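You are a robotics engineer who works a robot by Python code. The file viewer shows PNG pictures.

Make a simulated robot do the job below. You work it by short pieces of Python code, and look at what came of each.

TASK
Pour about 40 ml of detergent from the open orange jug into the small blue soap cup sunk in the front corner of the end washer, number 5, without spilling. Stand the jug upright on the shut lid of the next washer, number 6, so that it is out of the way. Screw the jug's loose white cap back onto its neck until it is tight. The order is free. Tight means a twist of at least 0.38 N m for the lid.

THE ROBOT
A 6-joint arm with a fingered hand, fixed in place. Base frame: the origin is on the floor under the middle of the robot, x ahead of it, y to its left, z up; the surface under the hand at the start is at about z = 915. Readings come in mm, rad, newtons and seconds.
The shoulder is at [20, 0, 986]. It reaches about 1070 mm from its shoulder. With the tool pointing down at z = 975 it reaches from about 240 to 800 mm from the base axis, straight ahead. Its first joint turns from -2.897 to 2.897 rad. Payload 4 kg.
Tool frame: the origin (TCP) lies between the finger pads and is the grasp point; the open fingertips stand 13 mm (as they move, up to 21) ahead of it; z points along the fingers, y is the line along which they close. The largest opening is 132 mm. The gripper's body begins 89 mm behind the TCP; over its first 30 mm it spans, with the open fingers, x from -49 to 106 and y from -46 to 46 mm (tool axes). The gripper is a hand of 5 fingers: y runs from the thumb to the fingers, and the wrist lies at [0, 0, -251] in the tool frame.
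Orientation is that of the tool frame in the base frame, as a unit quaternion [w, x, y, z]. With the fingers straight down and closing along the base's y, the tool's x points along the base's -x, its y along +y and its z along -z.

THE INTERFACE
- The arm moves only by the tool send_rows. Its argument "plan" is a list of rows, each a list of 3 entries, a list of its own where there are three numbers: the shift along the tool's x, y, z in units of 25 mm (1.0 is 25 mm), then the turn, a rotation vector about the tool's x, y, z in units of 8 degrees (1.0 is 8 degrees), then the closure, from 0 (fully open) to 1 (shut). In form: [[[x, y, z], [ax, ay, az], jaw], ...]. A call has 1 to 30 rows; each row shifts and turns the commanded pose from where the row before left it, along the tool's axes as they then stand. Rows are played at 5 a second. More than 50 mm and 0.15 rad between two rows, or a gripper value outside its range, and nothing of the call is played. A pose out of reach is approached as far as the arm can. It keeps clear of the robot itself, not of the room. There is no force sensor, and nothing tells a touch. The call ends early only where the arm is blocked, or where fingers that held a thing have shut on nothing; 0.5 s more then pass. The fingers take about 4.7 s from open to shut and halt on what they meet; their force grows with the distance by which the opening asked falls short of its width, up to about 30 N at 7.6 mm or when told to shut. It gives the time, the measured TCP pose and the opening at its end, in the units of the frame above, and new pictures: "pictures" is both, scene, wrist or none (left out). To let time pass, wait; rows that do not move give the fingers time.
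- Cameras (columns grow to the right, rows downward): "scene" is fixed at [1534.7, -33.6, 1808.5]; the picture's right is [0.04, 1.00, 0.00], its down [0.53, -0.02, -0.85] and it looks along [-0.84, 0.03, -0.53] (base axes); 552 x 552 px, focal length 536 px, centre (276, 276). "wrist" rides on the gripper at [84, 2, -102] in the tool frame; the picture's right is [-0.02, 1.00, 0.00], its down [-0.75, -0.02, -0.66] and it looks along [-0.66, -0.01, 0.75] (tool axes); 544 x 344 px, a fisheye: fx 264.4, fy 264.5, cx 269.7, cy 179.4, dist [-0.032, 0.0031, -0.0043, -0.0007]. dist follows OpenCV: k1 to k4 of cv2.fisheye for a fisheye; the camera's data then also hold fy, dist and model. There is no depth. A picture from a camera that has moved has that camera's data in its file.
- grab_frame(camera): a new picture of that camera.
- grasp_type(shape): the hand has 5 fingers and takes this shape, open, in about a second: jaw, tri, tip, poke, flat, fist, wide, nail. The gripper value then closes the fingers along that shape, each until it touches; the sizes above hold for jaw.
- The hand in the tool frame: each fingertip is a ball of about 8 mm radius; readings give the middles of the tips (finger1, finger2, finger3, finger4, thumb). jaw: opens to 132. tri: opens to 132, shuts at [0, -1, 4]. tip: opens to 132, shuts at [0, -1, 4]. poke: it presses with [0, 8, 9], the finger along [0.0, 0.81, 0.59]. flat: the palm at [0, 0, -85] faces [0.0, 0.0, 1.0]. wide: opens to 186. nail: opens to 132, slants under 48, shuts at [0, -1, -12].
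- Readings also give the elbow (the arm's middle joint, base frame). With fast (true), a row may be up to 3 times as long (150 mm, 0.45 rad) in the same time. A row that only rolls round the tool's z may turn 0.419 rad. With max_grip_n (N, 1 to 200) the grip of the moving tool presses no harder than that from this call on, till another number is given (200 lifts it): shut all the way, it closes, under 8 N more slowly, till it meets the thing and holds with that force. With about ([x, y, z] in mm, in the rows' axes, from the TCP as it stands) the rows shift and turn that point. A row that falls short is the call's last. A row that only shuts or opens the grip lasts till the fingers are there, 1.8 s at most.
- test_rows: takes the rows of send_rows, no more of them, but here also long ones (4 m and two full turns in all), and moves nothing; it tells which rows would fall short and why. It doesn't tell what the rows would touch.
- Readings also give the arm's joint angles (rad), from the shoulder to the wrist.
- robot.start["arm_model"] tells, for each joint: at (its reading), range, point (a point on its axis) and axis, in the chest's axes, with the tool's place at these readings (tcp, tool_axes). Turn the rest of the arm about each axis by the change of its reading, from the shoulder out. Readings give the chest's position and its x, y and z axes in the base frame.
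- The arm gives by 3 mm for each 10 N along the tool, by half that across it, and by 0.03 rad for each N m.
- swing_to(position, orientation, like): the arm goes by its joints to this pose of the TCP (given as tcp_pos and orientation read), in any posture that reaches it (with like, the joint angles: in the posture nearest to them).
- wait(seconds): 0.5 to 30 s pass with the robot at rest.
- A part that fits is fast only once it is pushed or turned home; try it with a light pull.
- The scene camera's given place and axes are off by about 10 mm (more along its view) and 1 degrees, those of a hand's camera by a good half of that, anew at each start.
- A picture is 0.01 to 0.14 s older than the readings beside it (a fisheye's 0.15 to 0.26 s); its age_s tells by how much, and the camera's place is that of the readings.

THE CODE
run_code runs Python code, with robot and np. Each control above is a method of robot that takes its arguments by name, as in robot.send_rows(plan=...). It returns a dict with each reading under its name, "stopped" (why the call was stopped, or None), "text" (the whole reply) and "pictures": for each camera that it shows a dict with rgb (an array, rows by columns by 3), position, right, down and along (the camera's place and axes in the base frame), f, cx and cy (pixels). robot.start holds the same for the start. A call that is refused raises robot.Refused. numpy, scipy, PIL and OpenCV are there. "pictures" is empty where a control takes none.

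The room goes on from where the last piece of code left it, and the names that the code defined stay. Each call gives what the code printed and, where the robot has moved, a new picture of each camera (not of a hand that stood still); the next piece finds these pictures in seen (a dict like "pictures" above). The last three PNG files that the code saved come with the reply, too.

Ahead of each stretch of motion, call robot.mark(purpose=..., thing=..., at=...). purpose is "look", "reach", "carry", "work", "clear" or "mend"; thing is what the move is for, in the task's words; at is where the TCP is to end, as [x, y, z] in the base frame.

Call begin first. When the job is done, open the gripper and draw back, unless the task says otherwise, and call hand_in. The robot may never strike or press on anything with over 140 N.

Request:
begin()

```text
The code runs in /workdir/runs/start0.
clock: 0.0
tcp_pos: [423.7, -46.4, 1268.5]
orientation: [0.0, 0.0, 1.0, -0.001]
grip_width: 132.0
shape: jaw
fingertips: [[35.2, 73.3, 4.9], [11.8, 74.1, 5.0], [-12.1, 73.7, 5.2], [-35.2, 74.0, 5.0], [0.2, -75.6, 2.5]]
joint angles: [0.115, 0.033, 0.0, 1.424, -0.009, 1.684, -1.679]
elbow: [75.4, -5.2, 1441.2]
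chest position: [0.7, 0.5, 985.7]
chest axes: [[1.0, 0.0, 0.0], [0.0, 1.0, 0.0], [0.0, 0.0, 1.0]]
at 0 s; pictures: scene, wrist
```

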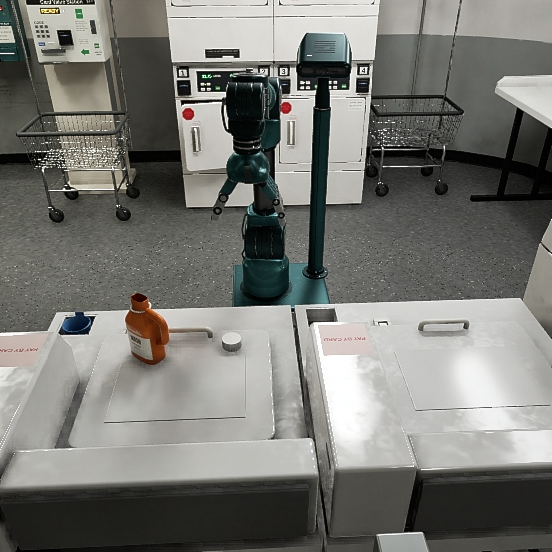

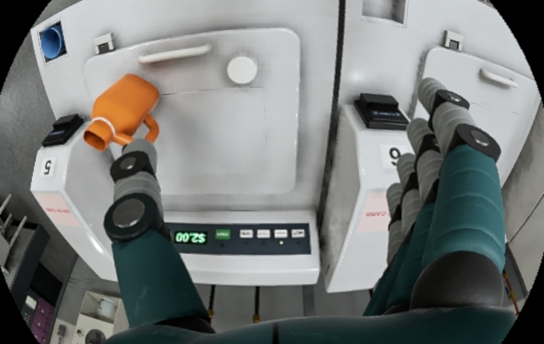

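```python
import numpy as np, cv2
from PIL import Image
s=robot.start
for k,v in s.items():
    if k!='pictures': print(k, v)
for c,p in s['pictures'].items():
    print(c,{k:v for k,v in p.items() if k!='rgb'}, p['rgb'].shape)
def crop(p,box,sc,name):
    im=Image.fromarray(p['rgb']).crop(box)
    im=im.resize((int(im.width*sc),int(im.height*sc)),Image.BICUBIC); im.save(name)
crop(s['pictures']['scene'],(40,270,280,400),5,'a.png')
crop(s['pictures']['wrist'],(0,0,280,180),4,'b.png')
crop(s['pictures']['scene'],(0,0,552,552),2,'c.png')
```

```text
stopped None
text clock: 0.0
tcp_pos: [423.7, -46.4, 1268.5]
orientation: [0.0, 0.0, 1.0, -0.001]
grip_width: 132.0
shape: jaw
fingertips: [[35.2, 73.3, 4.9], [11.8, 74.1, 5.0], [-12.1, 73.7, 5.2], [-35.2, 74.0, 5.0], [0.2, -75.6, 2.5]]
joint angles: [0.115, 0.033, 0.0, 1.424, -0.009, 1.684, -1.679]
elbow: [75.4, -5.2, 1441.2]
chest position: [0.7, 0.5, 985.7]
chest axes: [[1.0, 0.0, 0.0], [0.0, 1.0, 0.0], [0.0, 0.0, 1.0]]
clock 0.0
tcp_pos [423.7, -46.4, 1268.5]
orientation [0.0, 0.0, 1.0, -0.001]
grip_width 132.0
shape jaw
fingertips [[35.2, 73.3, 4.9], [11.8, 74.1, 5.0], [-12.1, 73.7, 5.2], [-35.2, 74.0, 5.0], [0.2, -75.6, 2.5]]
joint angles [0.115, 0.033, 0.0, 1.424, -0.009, 1.684, -1.679]
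elbow [75.4, -5.2, 1441.2]
chest position [0.7, 0.5, 985.7]
chest axes [[1.0, 0.0, 0.0], [0.0, 1.0, 0.0], [0.0, 0.0, 1.0]]
arm_model {'at': [0.11606, 0.03281, 0.0, 1.42384, -0.00785, 1.68477, -1.67883], 'range': [[-2.86234, 2.86234], [-1.46608, 2.05949], [0.0, 0.0], [0.03491, 2.56563], [-1.46608, 1.46608], [-2.00713, 2.00713], [-3.00197, 3.00197]], 'point': [[20.0, 0.0, -176.1], [20.0, 0.0, 0.0], [24.4, -0.5, 136.3], [74.9, -6.4, 453.2], [339.9, -37.3, 524.4], [423.0, -46.3, 533.9], [423.0, -46.3, 463.9]], 'axis': [[0.0, 0.0, -1.0], [0.1157, 0.9933, 0.0], [0.0, 0.0, 0.0], [0.1157, 0.9933, 0.0], [0.1131, -0.0132, -0.9935], [0.1079, 0.9942, -0.0009], [0.0, -0.0009, -1.0]], 'slides': [False, False, False, False, False, False, False], 'tcp': [422.9, -46.5, 282.6], 'tool_axes': [[-1.0, 0.0, 0.0], [0.0, 1.0, -0.0009], [0.0, -0.0009, -1.0]]}
scene {'position': array([1534.7,  -33.6, 1808.5]), 'right': array([0.0363, 0.9993, 0.    ]), 'down': array([ 0.5336, -0.0194, -0.8455]), 'along': array([-0.8449,  0.0307, -0.534 ]), 'f': 536.3, 'cx': 276.0, 'cy': 276.0, 'age_s': 0.101} (552, 552, 3)
wrist {'position': array([ 337.3,  -44. , 1370.9]), 'right': array([ 0.0224,  0.9998, -0.0026]), 'down': array([ 0.7533, -0.0152,  0.6576]), 'along': array([ 0.6574, -0.0167, -0.7534]), 'f': 264.4, 'cx': 269.7, 'cy': 179.4, 'fy': 264.5, 'dist': array([-0.032 ,  0.0031, -0.0043, -0.0007]), 'model': 'fisheye', 'age_s': 0.222} (344, 544, 3)
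at 0 s; pictures: a.png, b.png, c.png
```

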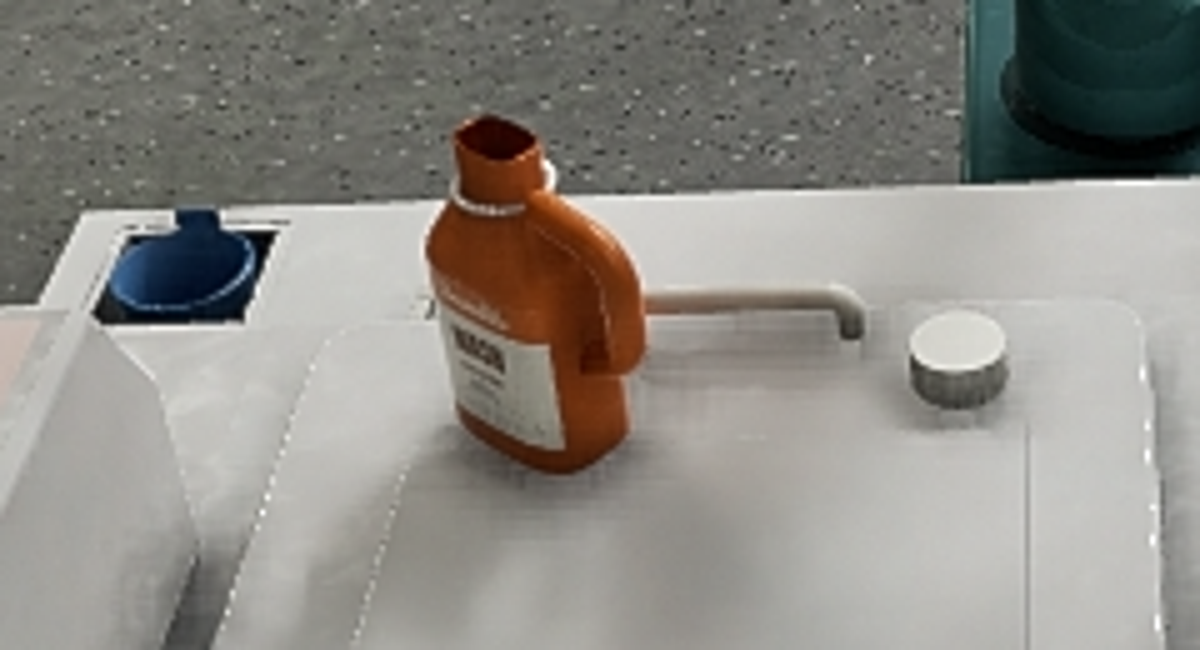

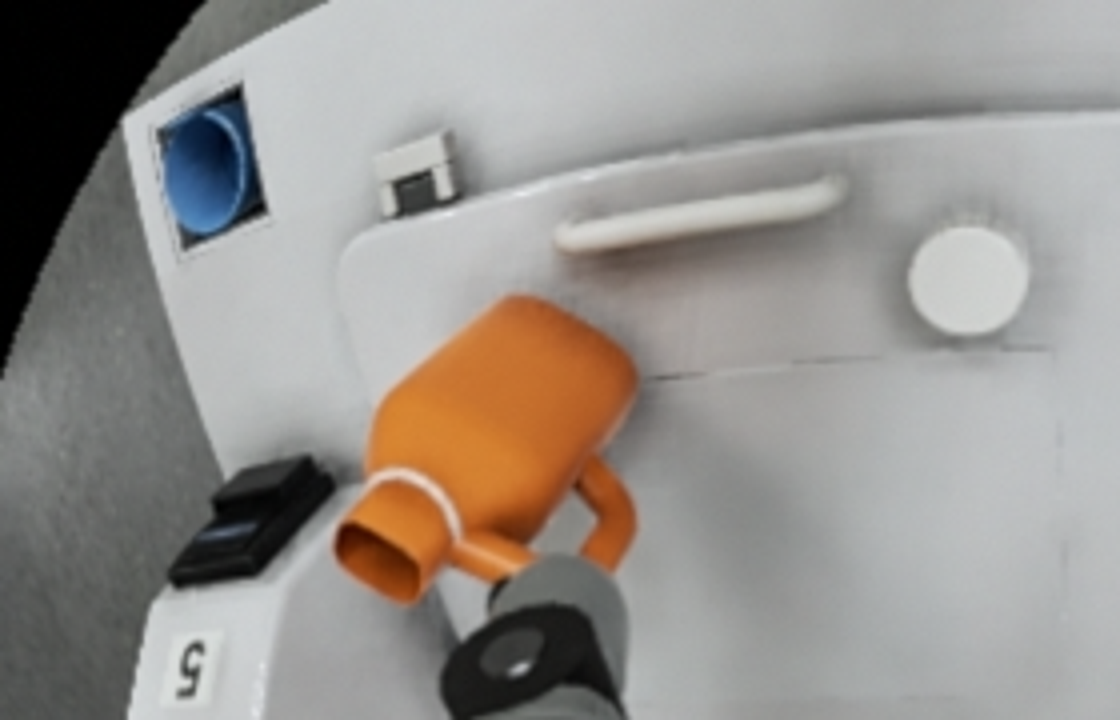

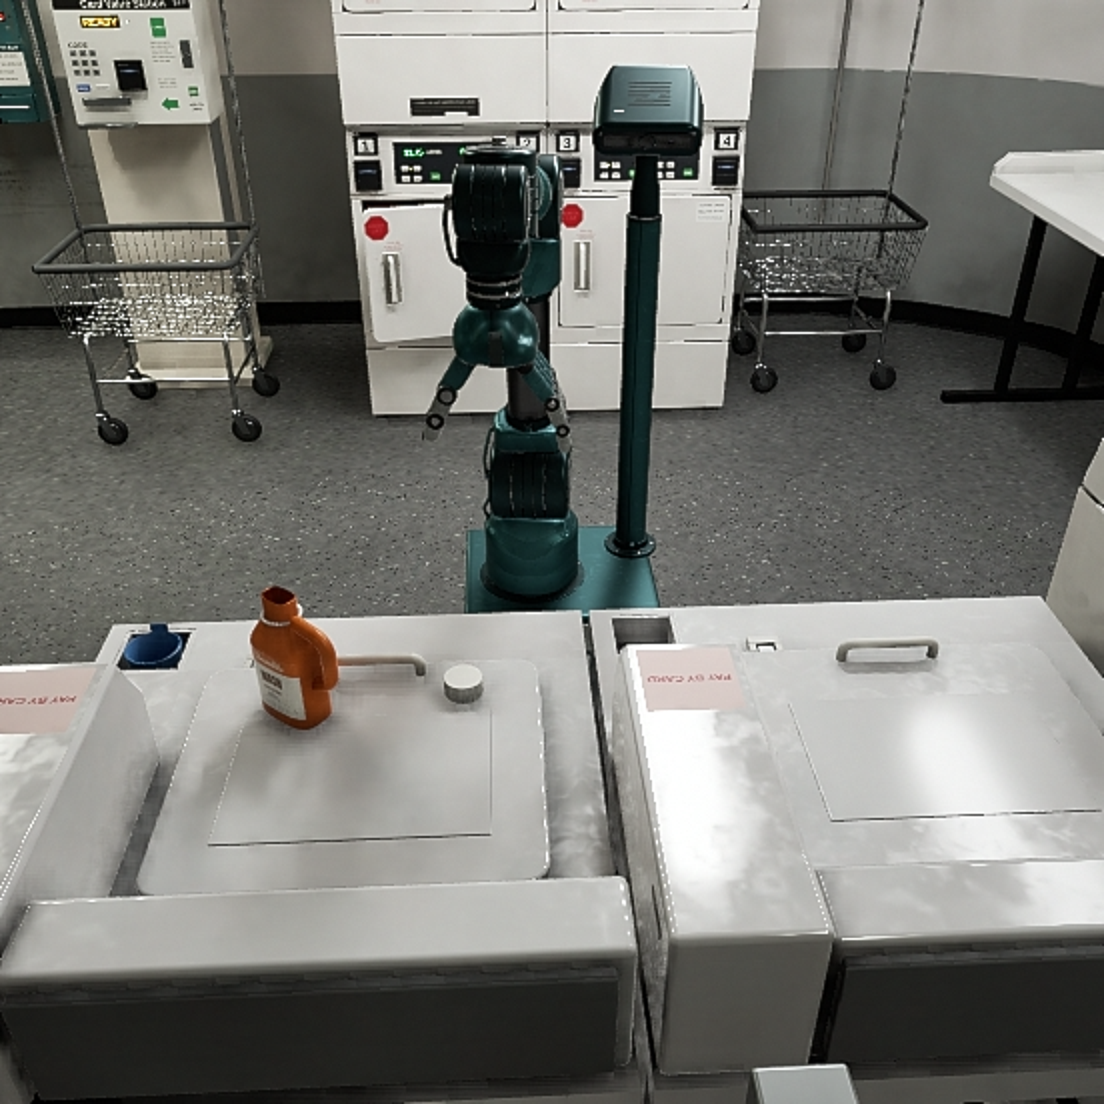

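```python
from scipy.spatial.transform import Rotation as Rot
from PIL import ImageDraw
np.set_printoptions(precision=3,suppress=True,linewidth=150)
def camR(p):
    R=np.array([p['right'],p['down'],p['along']],float).T
    u,_,vt=np.linalg.svd(R); return u@vt
def ray(p,u,v):
    if p.get('model')=='fisheye':
        x=(u-p['cx'])/p['f']; y=(v-p['cy'])/p['fy']; td=np.hypot(x,y); t=td; k=p['dist']
        for _ in range(30):
            t=td/(1+k[0]*t**2+k[1]*t**4+k[2]*t**6+k[3]*t**8)
        d=np.array([x/td*np.sin(t),y/td*np.sin(t),np.cos(t)]) if td>1e-9 else np.array([0,0,1.])
    else:
        d=np.array([(u-p['cx'])/p['f'],(v-p['cy'])/p['f'],1.]); d/=np.linalg.norm(d)
    return np.array(p['position'],float),camR(p)@d
def proj(p,X):
    X=np.atleast_2d(np.array(X,float)); d=(X-p['position'])@camR(p)
    if p.get('model')=='fisheye':
        r=np.hypot(d[:,0],d[:,1])+1e-12; t=np.arctan2(r,d[:,2]); k=p['dist']
        td=t*(1+k[0]*t**2+k[1]*t**4+k[2]*t**6+k[3]*t**8)
        return np.c_[p['cx']+p['f']*td*d[:,0]/r,p['cy']+p['fy']*td*d[:,1]/r]
    return np.c_[p['cx']+p['f']*d[:,0]/d[:,2],p['cy']+p['f']*d[:,1]/d[:,2]]
def onz(p,u,v,z):
    o,d=ray(p,u,v); return o+d*(z-o[2])/d[2]
def tri(*obs):
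    A=np.zeros((3,3));b=np.zeros(3);rs=[]
    for p,u,v in obs:
        o,d=ray(p,u,v);M=np.eye(3)-np.outer(d,d);A+=M;b+=M@o;rs.append((o,M))
    X=np.linalg.solve(A,b); return X,[round(float(np.linalg.norm(M@(X-o))),1) for o,M in rs]
def gcrop(p,box,sc,name,pts=None,step=10,gain=1.0,lines=None):
    a=np.clip(p['rgb'].astype(float)*gain,0,255).astype(np.uint8)
    im=Image.fromarray(a).crop(box)
    im=im.resize((int(im.width*sc),int(im.height*sc)),Image.BICUBIC)
    d=ImageDraw.Draw(im)
    if step:
        for x in range((box[0]//step+1)*step,box[2],step):
            X=(x-box[0]+.5)*sc; d.line([X,0,X,8],fill=(255,255,0)); d.text((X+2,8),str(x),fill=(255,0,255))
        for y in range((box[1]//step+1)*step,box[3],step):
            Y=(y-box[1]+.5)*sc; d.line([0,Y,8,Y],fill=(255,255,0)); d.text((10,Y-5),str(y),fill=(255,0,255))
    if pts is not None:
        for u,v in pts:
            X=(u-box[0]+.5)*sc;Y=(v-box[1]+.5)*sc; d.ellipse([X-1.5,Y-1.5,X+1.5,Y+1.5],fill=(0,255,0))
    if lines is not None:
        for L in lines:
            d.line([((u-box[0]+.5)*sc,(v-box[1]+.5)*sc) for u,v in L],fill=(0,255,0))
    im.save(name)
S0=s['pictures']['scene'];W0=s['pictures']['wrist']
def avg(cam,n=6):
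    ps=[robot.grab_frame(camera=cam)['pictures'][cam] for i in range(n)]
    p=dict(ps[-1]); p['rgb']=np.mean([q['rgb'].astype(float) for q in ps],0).round().astype(np.uint8)
    print(cam,'noise',np.std(ps[0]['rgb'].astype(float)-ps[-1]['rgb']))
    return p
S0=avg('scene');W0=avg('wrist')
gcrop(S0,(110,285,190,375),11,'a.png')
gcrop(W0,(70,60,175,165),9,'b.png')
gcrop(S0,(45,300,115,350),12,'c.png')
print(W0['position'],W0['along'])
```

```text
scene noise 1.0779604276327561
wrist noise 1.127882224149244
[ 337.3  -44.  1370.9] [ 0.657 -0.017 -0.753]
at 0 s; pictures: a.png, b.png, c.png
```

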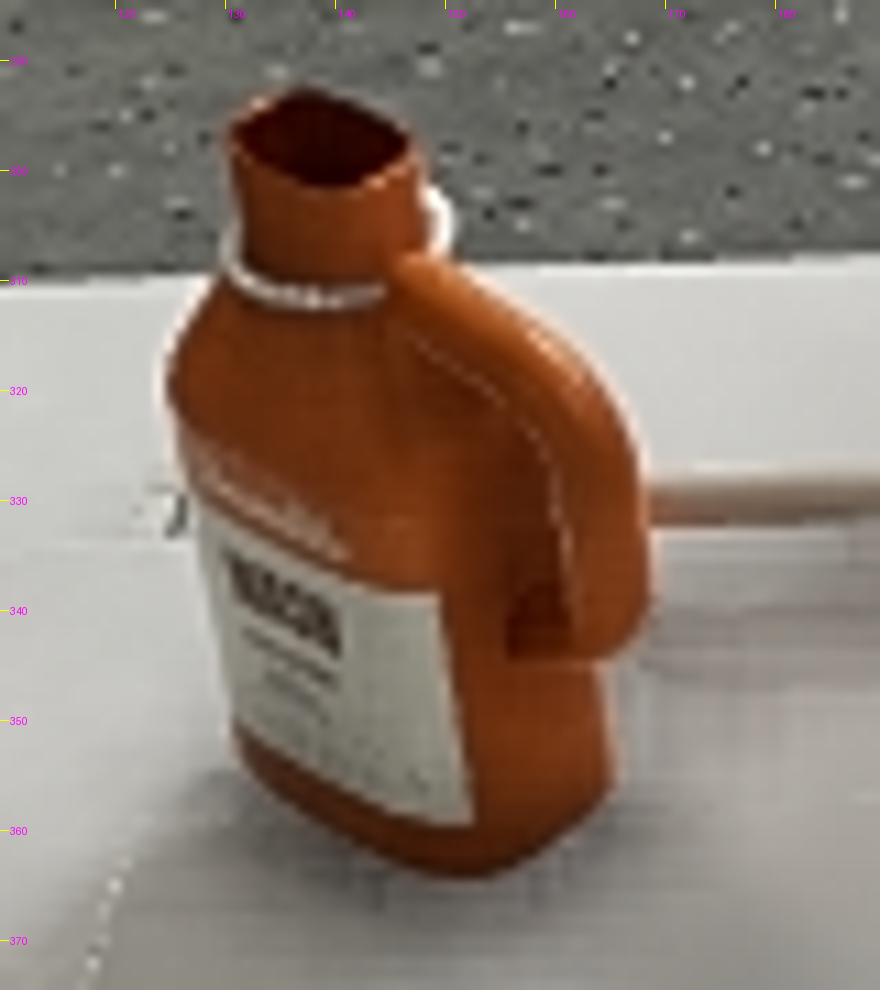

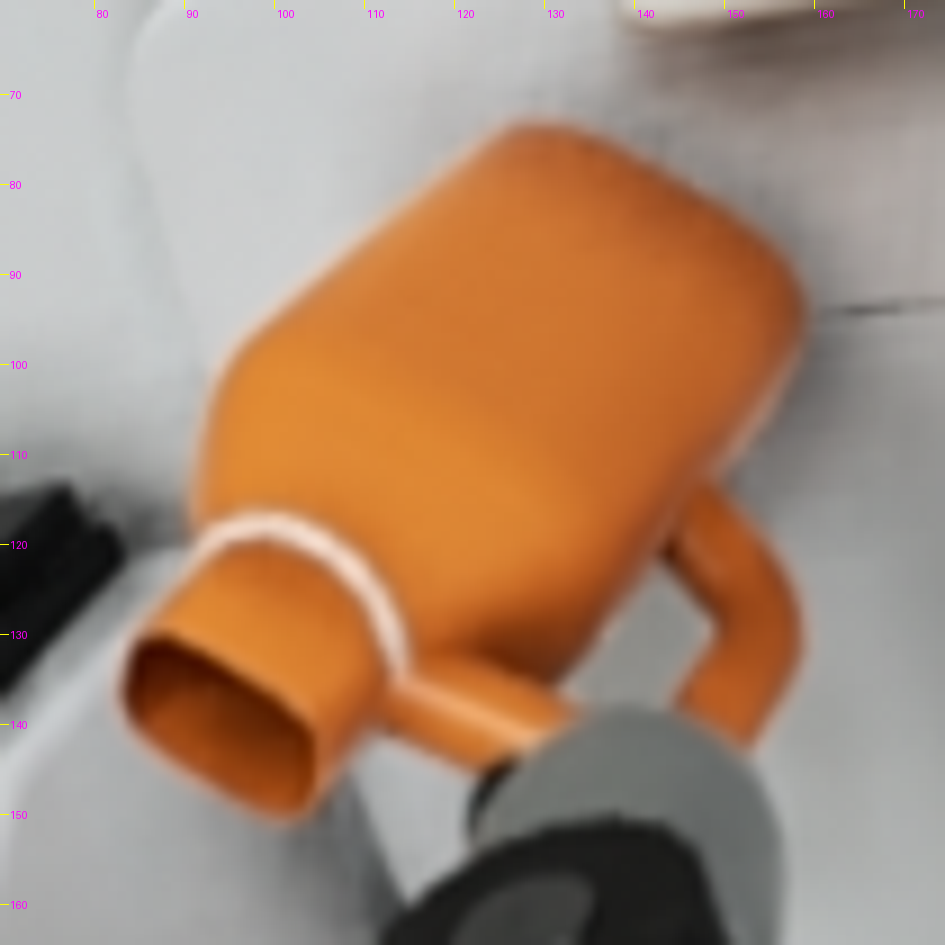

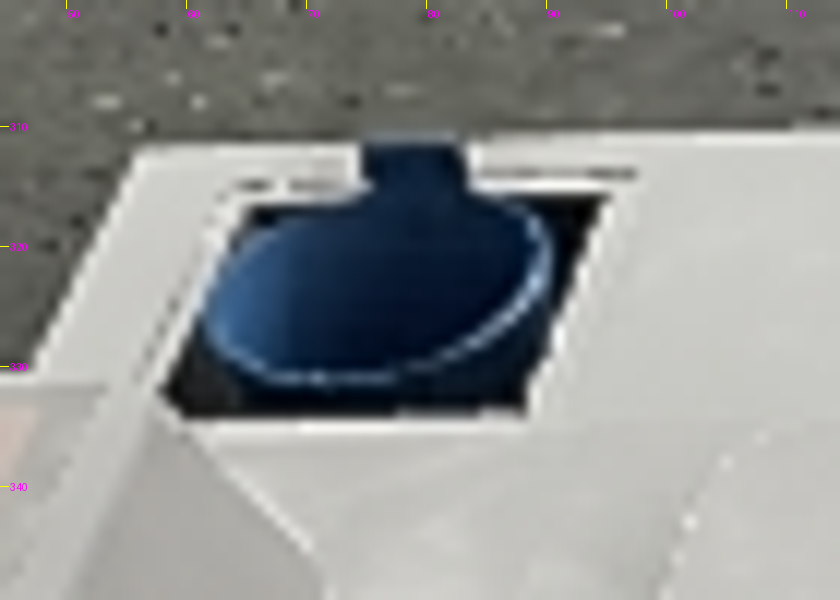

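```python
gcrop(W0,(20,5,130,80),9,'a.png')
gcrop(W0,(130,15,350,110),5,'b.png')
gcrop(S0,(160,295,400,395),5,'c.png')
```

```text
at 0 s; pictures: a.png, b.png, c.png
```

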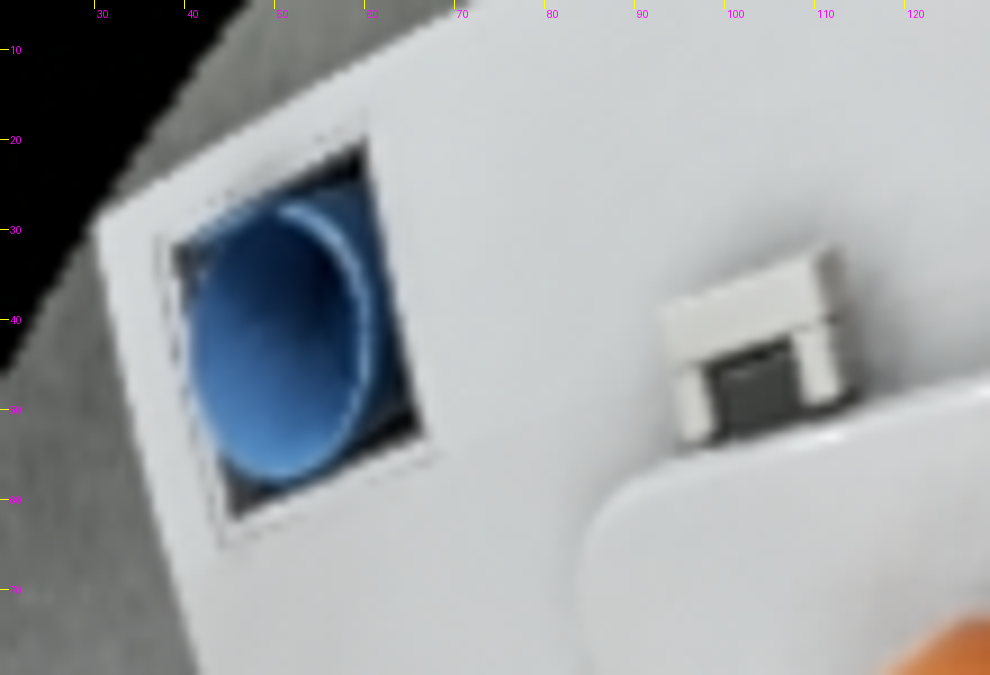

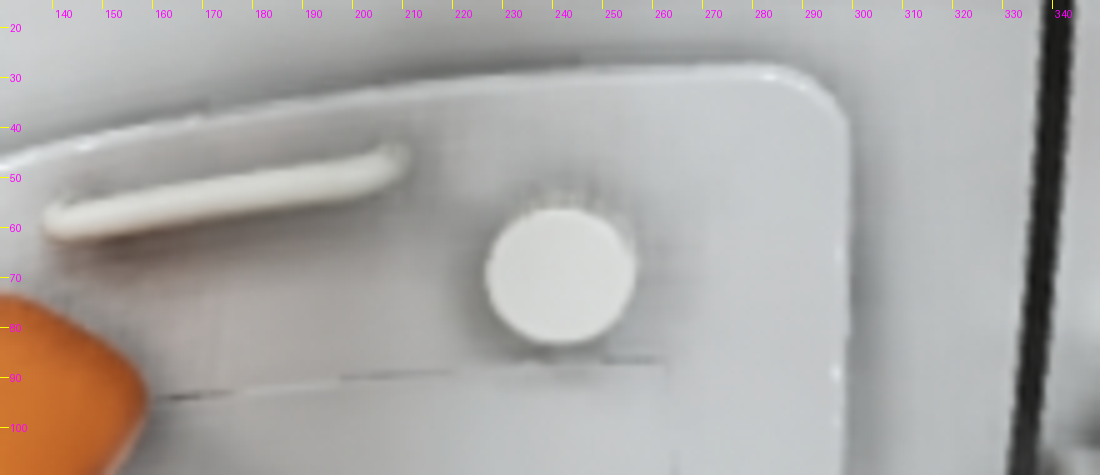

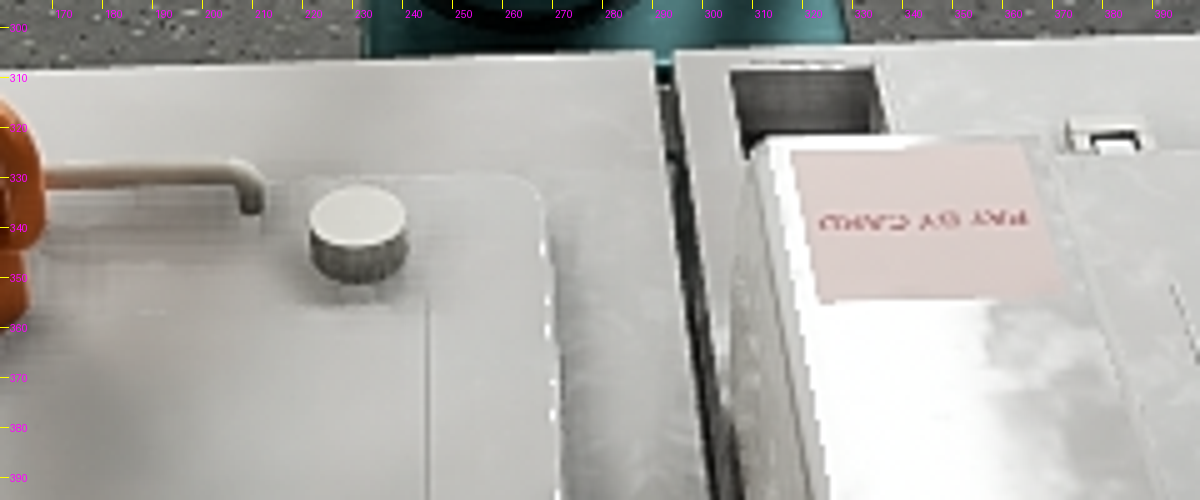

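```python
gcrop(W0,(330,0,544,200),5,'a.png')
gcrop(S0,(290,285,552,552),4,'b.png')
gcrop(S0,(195,135,305,235),9,'c.png',gain=2)
```

```text
at 0 s; pictures: a.png, b.png, c.png
```

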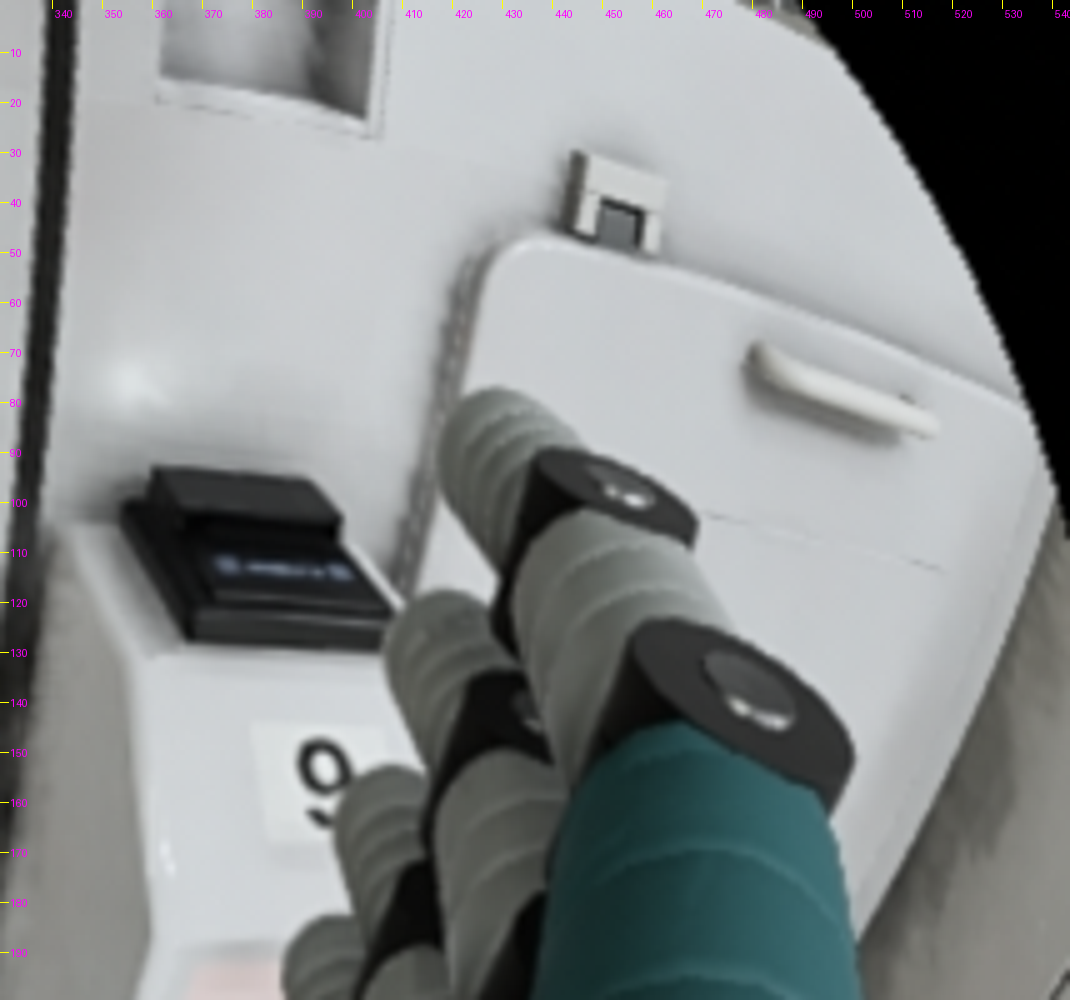

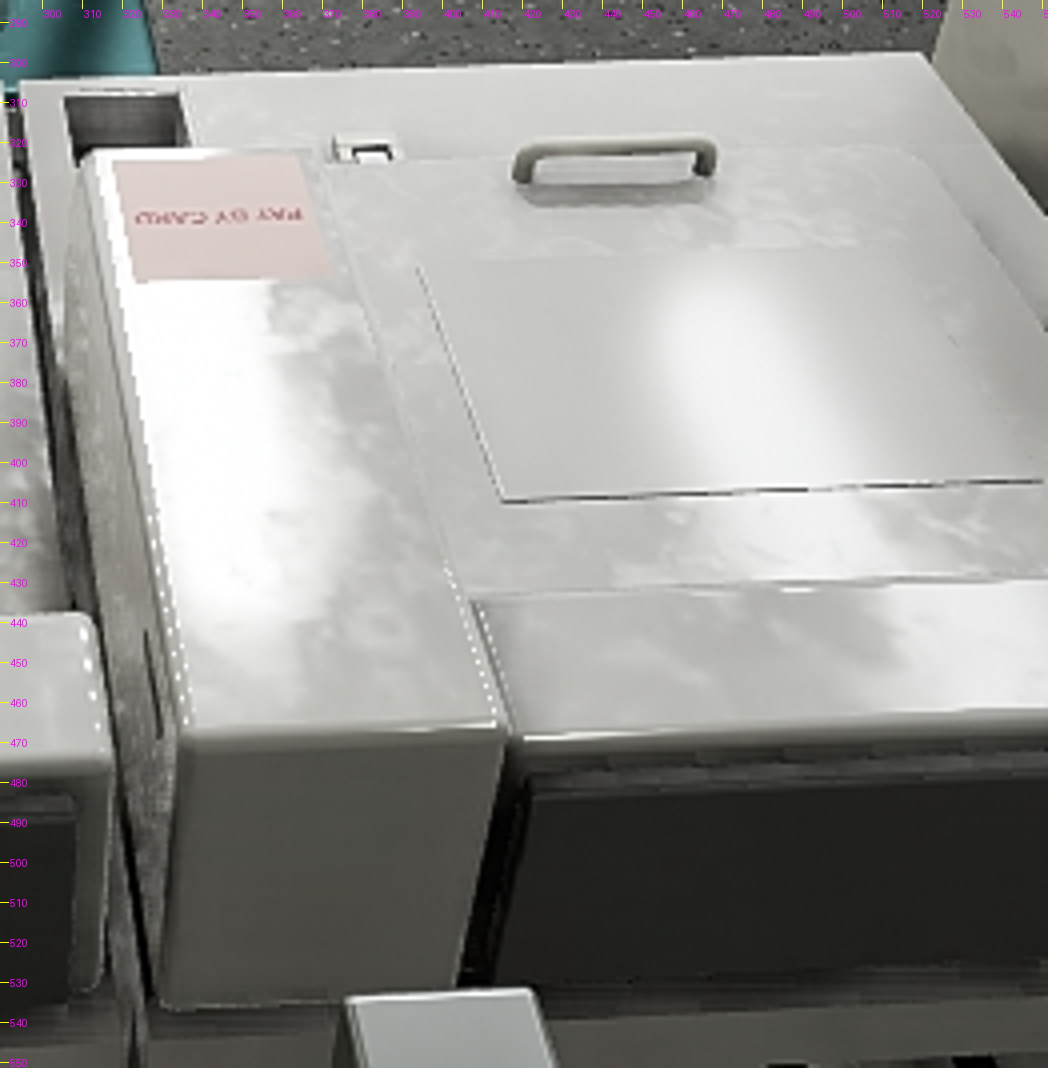

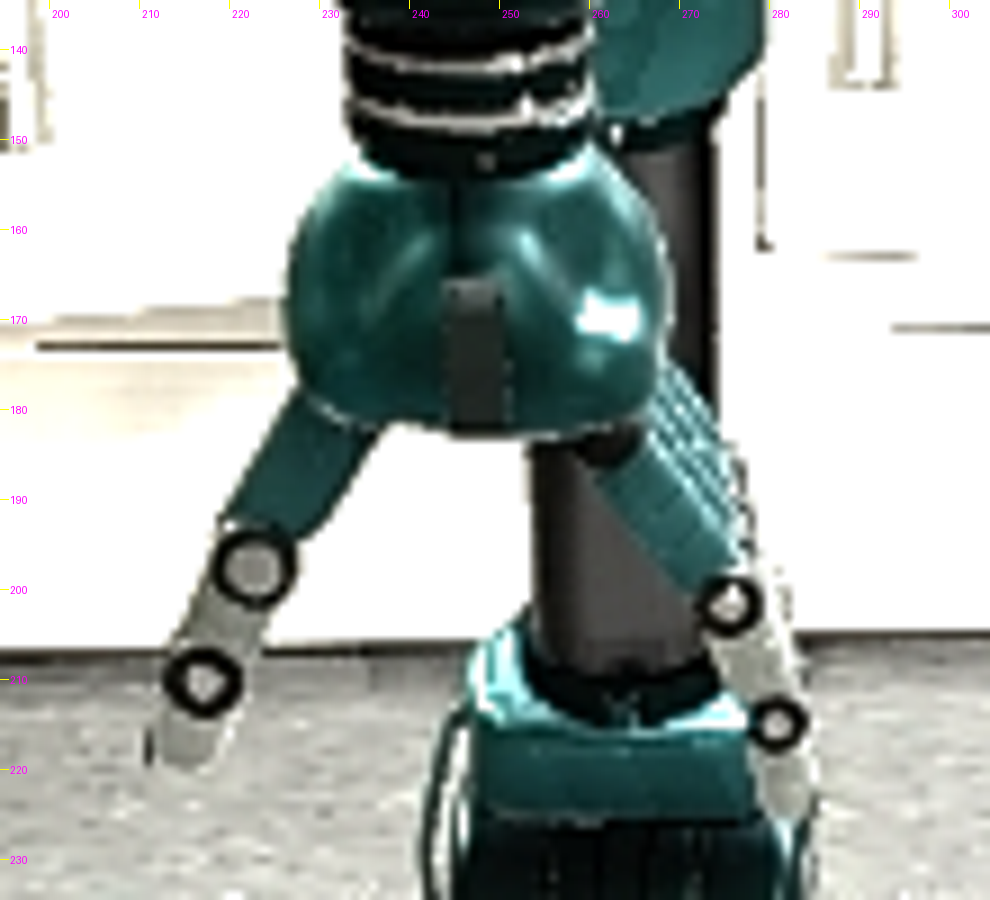

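```python
from scipy.optimize import least_squares
def qR(q): return Rot.from_quat([q[1],q[2],q[3],q[0]]).as_matrix()
def Rq(R):
    q=Rot.from_matrix(R).as_quat(); return [float(q[3]),float(q[0]),float(q[1]),float(q[2])]
M={'corner5':((55.8,311.5),(30,28.5)),'recA':((65,316.7),(38.5,32)),'recB':((95.5,315.5),(60,20)),'recC':((88,334),(66.7,53)),
'cap':((231,337.6),(241.7,69.7)),'mouth':((138.5,297.2),(94,140)),'h5':((209.8,336.3),(208.5,46)),'h6a':((420,329),(481,70)),'pan5':((245,354),(263,86.5))}
for k,(a,b) in M.items(): print(k,*tri((S0,*a),(W0,*b)))
R0=qR(s['orientation']);P0=np.array(s['tcp_pos'])
tips=P0+np.array(s['fingertips'])@R0.T
print(proj(S0,tips)); print(proj(W0,tips))
gcrop(W0,(0,0,544,344),2.5,'a.png',pts=proj(W0,tips),step=20)
gcrop(S0,(0,300,330,552),4,'b.png',step=20)
gcrop(W0,(140,150,400,320),5,'c.png',step=20)
```

```text
corner5 [ 265.864 -617.346  895.886] [5.0, 5.0]
recA [ 289.062 -585.03   894.369] [4.4, 4.4]
recB [ 289.449 -498.241  896.578] [4.8, 4.8]
recC [ 374.184 -497.137  896.933] [5.1, 5.1]
cap [ 465.988 -101.325  950.193] [7.6, 7.6]
mouth [ 496.573 -311.093 1096.82 ] [6.3, 6.3]
h5 [ 425.394 -159.303  922.444] [7.8, 7.8]
h6a [422.091 391.7   934.412] [4.7, 4.7]
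pan5 [505.666 -67.137 929.654] [6.4, 6.4]
[[284.008 211.378]
 [284.847 215.777]
 [285.198 220.462]
 [285.856 224.978]
 [219.696 217.939]]
[[414.948 112.748]
 [405.213 150.643]
 [393.431 183.193]
 [383.942 209.722]
 [137.107 174.558]]
at 0 s; pictures: a.png, b.png, c.png
```

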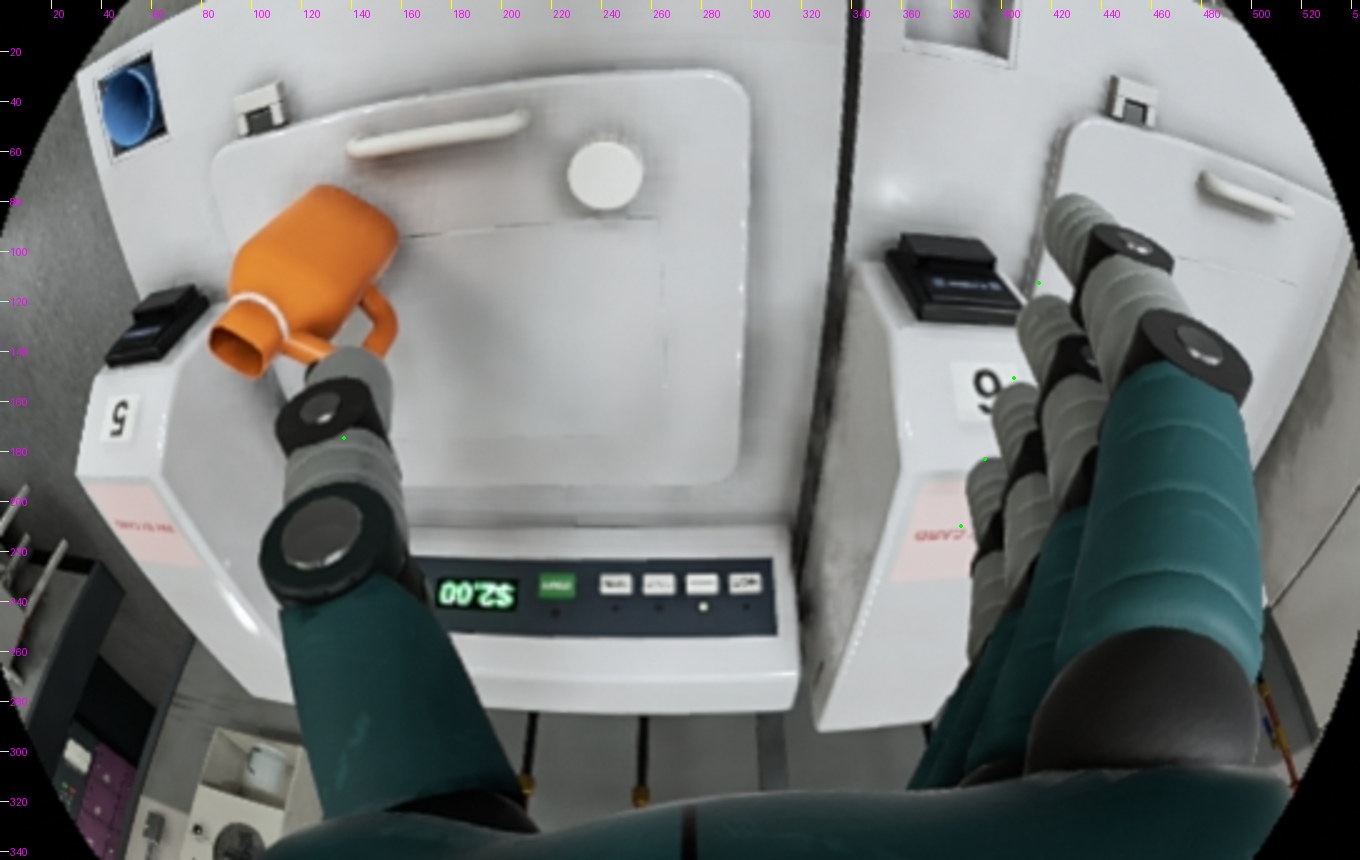

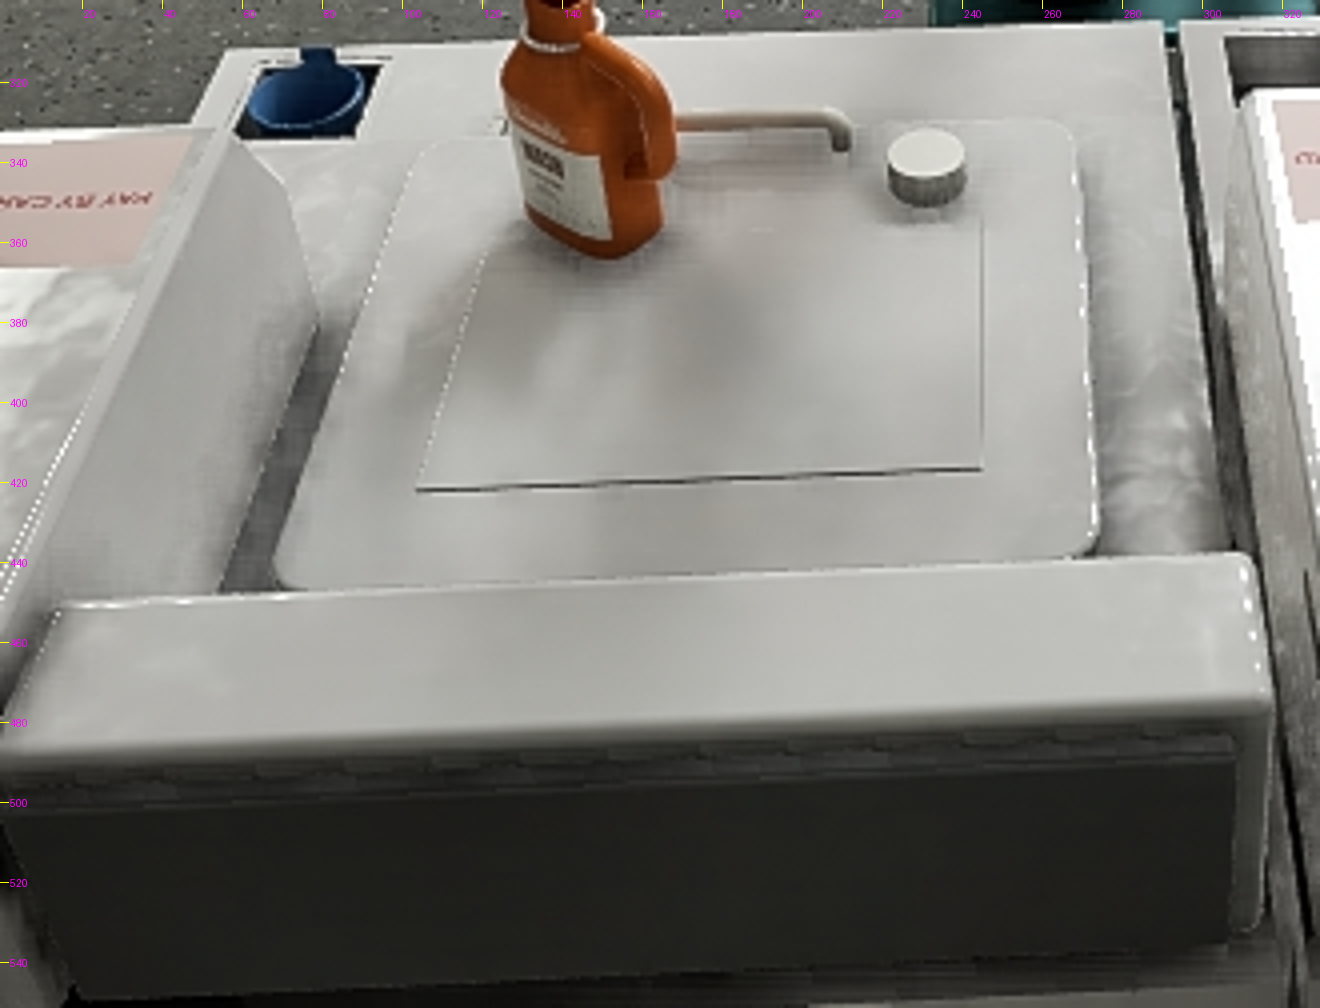

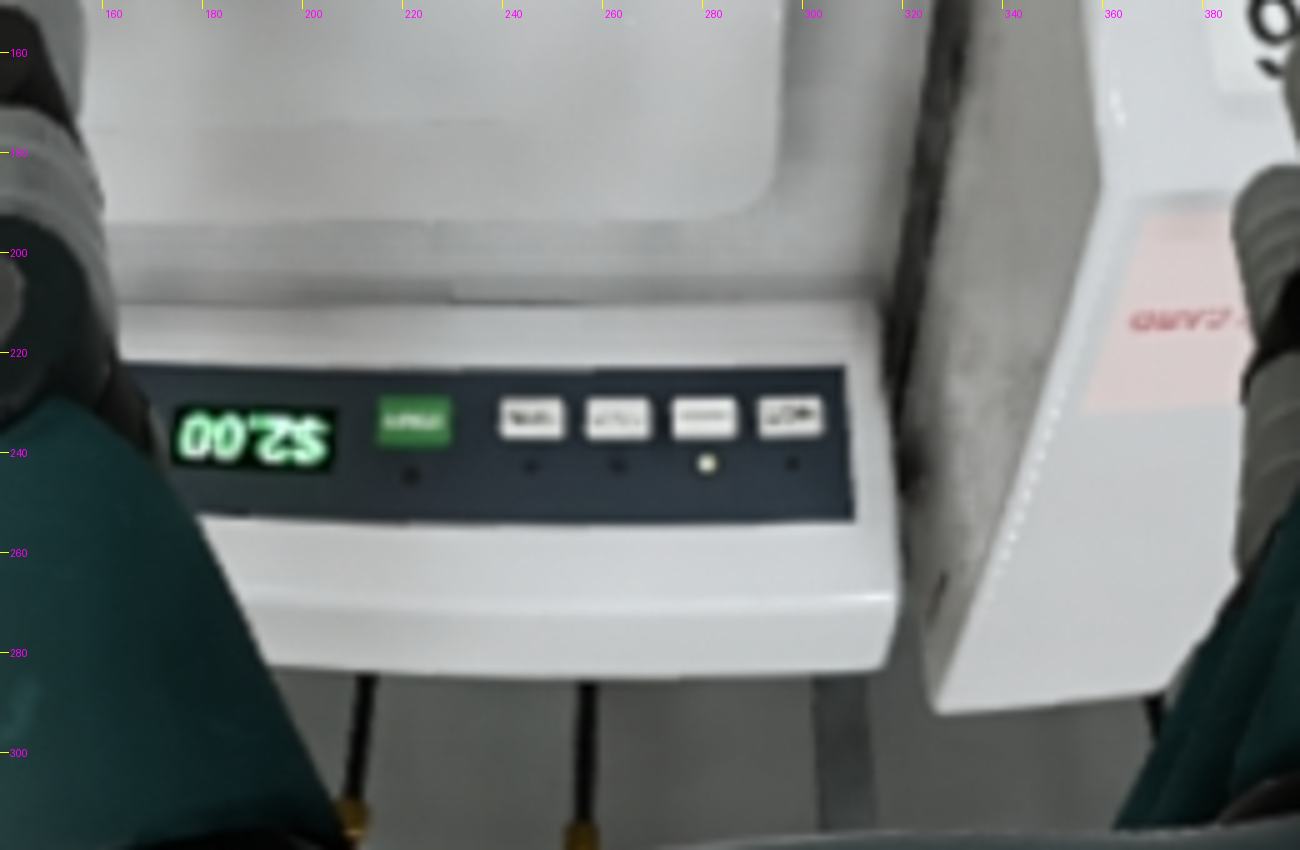

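```python
# nominal wrist camera in tool frame
Wc_p=R0.T@(W0['position']-P0); Wc_R=R0.T@camR(W0)
print(Wc_p,Wc_R.T)
def adj(p,x):
    q=dict(p); R=camR(p)
    q['position']=np.array(p['position'],float)+R@x[:3]
    R2=R@Rot.from_rotvec(x[3:6]).as_matrix()
    q['right'],q['down'],q['along']=R2.T
    return q
tipedge={0:[(417.5,88),(420,80.5),(427,77),(434,79)],1:[(406.3,128),(410,120),(418,117.3)],2:[(396.5,163),(399,156),(407,152.5)],3:[(386,195),(388,186),(396,182.5)],4:[(139,137.8),(130,140.5),(148,140),(153,145),(125.5,146)]}
M.update({'con5a':((311,437.5),(318.5,270)),'con5b':((317.5,475),(316.5,283)),'box6b':((334,467),(327,292)),'box6a':((311,322),(359.5,188)),'box5a':((57,331),(64,192))})
keys=list(M)
X0=np.array([tri((S0,*M[k][0]),(W0,*M[k][1]))[0] for k in keys])
def res(x,usetips=1):
    S=adj(S0,x[:6]);W=adj(W0,x[6:12]);X=x[14:].reshape(-1,3);r=[]
    for k,P in zip(keys,X):
        sg=2.0 if k[:3] in('con','box') else 0.7
        r+=list((proj(S,P)[0]-M[k][0])/sg)+list((proj(W,P)[0]-M[k][1])/sg)
        if k in('corner5','recA','recB','recC'): r.append((P[2]-x[12])/1)
        if k in('h5','h6a','pan5'): r.append((P[2]-x[13])/2)
    r+=list((proj(S,tips[4])[0]-(215,216.8))/0.8)+list((proj(S,tips[3])[0]-(282,223))/1.0)
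    for i,L in tipedge.items():
        for u,v in L:
            o,d=ray(W,u,v); r.append(usetips*(np.linalg.norm(np.cross(tips[i]-o,d))-(8 if i<4 else 9.5))/1.5)
    r+=list(x[:3]/[7,7,12])+list(x[3:6]/0.012)+list(x[6:9]/[5,5,7])+list(x[9:12]/0.008)
    return np.array(r)
for ut in (0,1):
    o=least_squares(res,np.r_[np.zeros(12),897,925,X0.ravel()],args=(ut,),x_scale='jac')
    print(ut,o.cost,o.x[:14])
    for k,P in zip(keys,o.x[14:].reshape(-1,3)): print('  ',k,P)
cal=o.x[:12].copy()
am=s['arm_model']; q0=np.array(am['at']); AP=np.array(am['point'])+[0,0,986]; AA=np.array(am['axis']); RG=np.array(am['range'])
T0p=np.array(am['tcp'])+[0,0,986]; T0R=np.array(am['tool_axes']).T
JI=[0,1,3,4,5,6]
def fk(q):
    R=np.eye(3);t=np.zeros(3);pts=[]
    for i in JI:
        pts.append(R@AP[i]+t)
        Ri=Rot.from_rotvec(AA[i]/np.linalg.norm(AA[i])*(q[i]-q0[i])).as_matrix()
        t=R@(AP[i]-Ri@AP[i])+t; R=R@Ri
    return R@T0p+t,R@T0R,np.array(pts)
def ik(P,R,qs):
    def f(v):
        q=np.zeros(7);q[JI]=v;p,r,_=fk(q)
        return np.r_[(p-P)/200,Rot.from_matrix(r@R.T).as_rotvec()]
    o=least_squares(f,np.clip(np.array(qs)[JI],RG[JI,0]+1e-3,RG[JI,1]-1e-3),bounds=(RG[JI,0],RG[JI,1]))
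    q=np.zeros(7);q[JI]=o.x;return q,np.linalg.norm(o.fun)
def Rside(head,beta):
    h=np.radians(head);b=np.radians(beta);f=np.array([np.cos(h),np.sin(h),0]);u=np.array([0,0,1.])
    z=f*np.cos(b)-u*np.sin(b);x=f*np.sin(b)+u*np.cos(b)
    return np.array([x,np.cross(z,x),z]).T
for hd in (30,40,50,220):
  for b in (0,10,20,30,45):
    q,e=ik(np.array([497,-311,1010.]),Rside(hd,b),[0.9,0.7,0,1.8,-0.5 if hd<100 else .5,0.5,0]); print(hd,b,q,round(e,3),fk(q)[2][2:5].round().tolist())
```

```text
[  86.4      2.195 -102.405] [[-0.022  1.     0.001]
 [-0.753 -0.016 -0.658]
 [-0.657 -0.015  0.753]]
0 3.7586189362374776 [  1.319   3.718   3.31    0.      0.006   0.006  -3.709  -0.193   1.725  -0.005  -0.002  -0.002 905.002 926.855]
   corner5 [ 271.943 -603.437  905.115]
   recA [ 295.324 -571.079  904.825]
   recB [ 295.159 -487.137  905.117]
   recC [ 377.843 -487.021  904.952]
   cap [468.548 -98.623 950.323]
   mouth [ 496.443 -305.037 1099.32 ]
   h5 [ 428.127 -155.613  925.58 ]
   h6a [425.633 398.305 926.85 ]
   pan5 [508.541 -65.179 928.134]
   con5a [ 896.043   55.899 1065.519]
   con5b [ 972.015   59.556 1063.75 ]
   box6b [ 977.797   84.731 1089.684]
   box6a [ 602.033   81.701 1092.644]
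   box5a [ 608.332 -458.919 1092.57 ]
1 7.834541793081668 [  1.263   1.828   7.45   -0.001   0.006   0.006  -5.972   8.944   7.615  -0.006   0.001  -0.003 913.508 934.228]
   corner5 [ 285.316 -597.298  913.624]
   recA [ 308.294 -565.369  913.33 ]
   recB [ 308.014 -482.558  913.631]
   recC [ 389.427 -482.42   913.447]
   cap [477.941 -99.464 957.84 ]
   mouth [ 505.487 -302.744 1105.213]
   h5 [ 438.222 -155.778  933.222]
   h6a [434.676 392.062 933.79 ]
   pan5 [517.394 -66.357 935.674]
   con5a [ 899.644   54.074 1071.614]
   con5b [ 974.708   57.819 1069.894]
   box6b [ 980.367   82.732 1095.538]
   box6a [ 609.338   78.864 1098.111]
   box5a [ 616.169 -454.629 1098.498]
30 0 [ 1.19   0.753  0.     2.008 -1.466  0.121  0.364] 0.159 [[146.0, -316.0, 1290.0], [198.0, -445.0, 1052.0], [277.0, -417.0, 1044.0]]
30 10 [ 1.192  0.751  0.     1.936 -1.466  0.204  0.43 ] 0.009 [[146.0, -316.0, 1291.0], [203.0, -461.0, 1063.0], [283.0, -433.0, 1055.0]]
30 20 [ 1.167  0.658  0.     1.915 -1.331  0.282  0.513] 0.0 [[142.0, -285.0, 1321.0], [213.0, -451.0, 1113.0], [292.0, -429.0, 1096.0]]
30 30 [ 1.123  0.572  0.     1.887 -1.189  0.375  0.589] 0.0 [[141.0, -253.0, 1346.0], [230.0, -436.0, 1160.0], [308.0, -420.0, 1136.0]]
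30 45 [ 1.027  0.475  0.     1.827 -0.971  0.543  0.676] 0.0 [[146.0, -209.0, 1372.0], [265.0, -406.0, 1219.0], [343.0, -400.0, 1188.0]]
40 0 [ 1.174  0.762  0.     1.91  -1.466  0.238  0.427] 0.244 [[153.0, -316.0, 1287.0], [214.0, -464.0, 1062.0], [293.0, -435.0, 1054.0]]
40 10 [ 1.169  0.758  0.     1.831 -1.466  0.324  0.492] 0.108 [[154.0, -315.0, 1289.0], [223.0, -478.0, 1077.0], [302.0, -450.0, 1070.0]]
40 20 [ 1.154  0.742  0.     1.736 -1.451  0.429  0.588] 0.0 [[156.0, -308.0, 1294.0], [237.0, -491.0, 1104.0], [316.0, -463.0, 1096.0]]
40 30 [ 1.117  0.657  0.     1.726 -1.316  0.519  0.625] 0.0 [[156.0, -278.0, 1321.0], [251.0, -474.0, 1151.0], [330.0, -451.0, 1136.0]]
40 45 [ 1.033  0.551  0.     1.7   -1.098  0.669  0.656] 0.0 [[160.0, -234.0, 1352.0], [281.0, -438.0, 1212.0], [361.0, -425.0, 1188.0]]
50 0 [ 1.153  0.769  0.     1.833 -1.466  0.337  0.463] 0.344 [[160.0, -316.0, 1285.0], [231.0, -475.0, 1071.0], [309.0, -446.0, 1064.0]]
50 10 [ 1.144  0.763  0.     1.753 -1.466  0.421  0.517] 0.218 [[162.0, -313.0, 1287.0], [242.0, -488.0, 1089.0], [320.0, -458.0, 1082.0]]
50 20 [ 1.127  0.755  0.     1.657 -1.466  0.522  0.598] 0.105 [[166.0, -308.0, 1289.0], [257.0, -500.0, 1113.0], [335.0, -469.0, 1106.0]]
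50 30 [ 1.1    0.747  0.     1.546 -1.466  0.64   0.702] 0.008 [[174.0, -302.0, 1292.0], [279.0, -508.0, 1142.0], [356.0, -476.0, 1136.0]]
50 45 [ 1.028  0.636  0.     1.551 -1.251  0.789  0.683] 0.0 [[176.0, -259.0, 1328.0], [303.0, -470.0, 1203.0], [383.0, -447.0, 1188.0]]
220 0 [0.059 0.781 0.    1.7   1.466 0.549 2.679] 0.607 [[368.0, -20.0, 1280.0], [567.0, -32.0, 1089.0], [568.0, -116.0, 1082.0]]
220 10 [0.074 0.773 0.    1.626 1.466 0.63  2.66 ] 0.491 [[365.0, -26.0, 1283.0], [579.0, -42.0, 1109.0], [579.0, -126.0, 1103.0]]
220 20 [0.095 0.764 0.    1.547 1.466 0.718 2.627] 0.38 [[362.0, -33.0, 1287.0], [590.0, -54.0, 1132.0], [589.0, -138.0, 1126.0]]
220 30 [0.122 0.755 0.    1.463 1.466 0.813 2.582] 0.274 [[358.0, -41.0, 1290.0], [599.0, -71.0, 1157.0], [596.0, -155.0, 1152.0]]
220 45 [0.175 0.744 0.    1.335 1.466 0.972 2.494] 0.127 [[353.0, -59.0, 1293.0], [607.0, -104.0, 1195.0], [600.0, -188.0, 1191.0]]
at 0 s; pictures: none, as the robot has not moved
```

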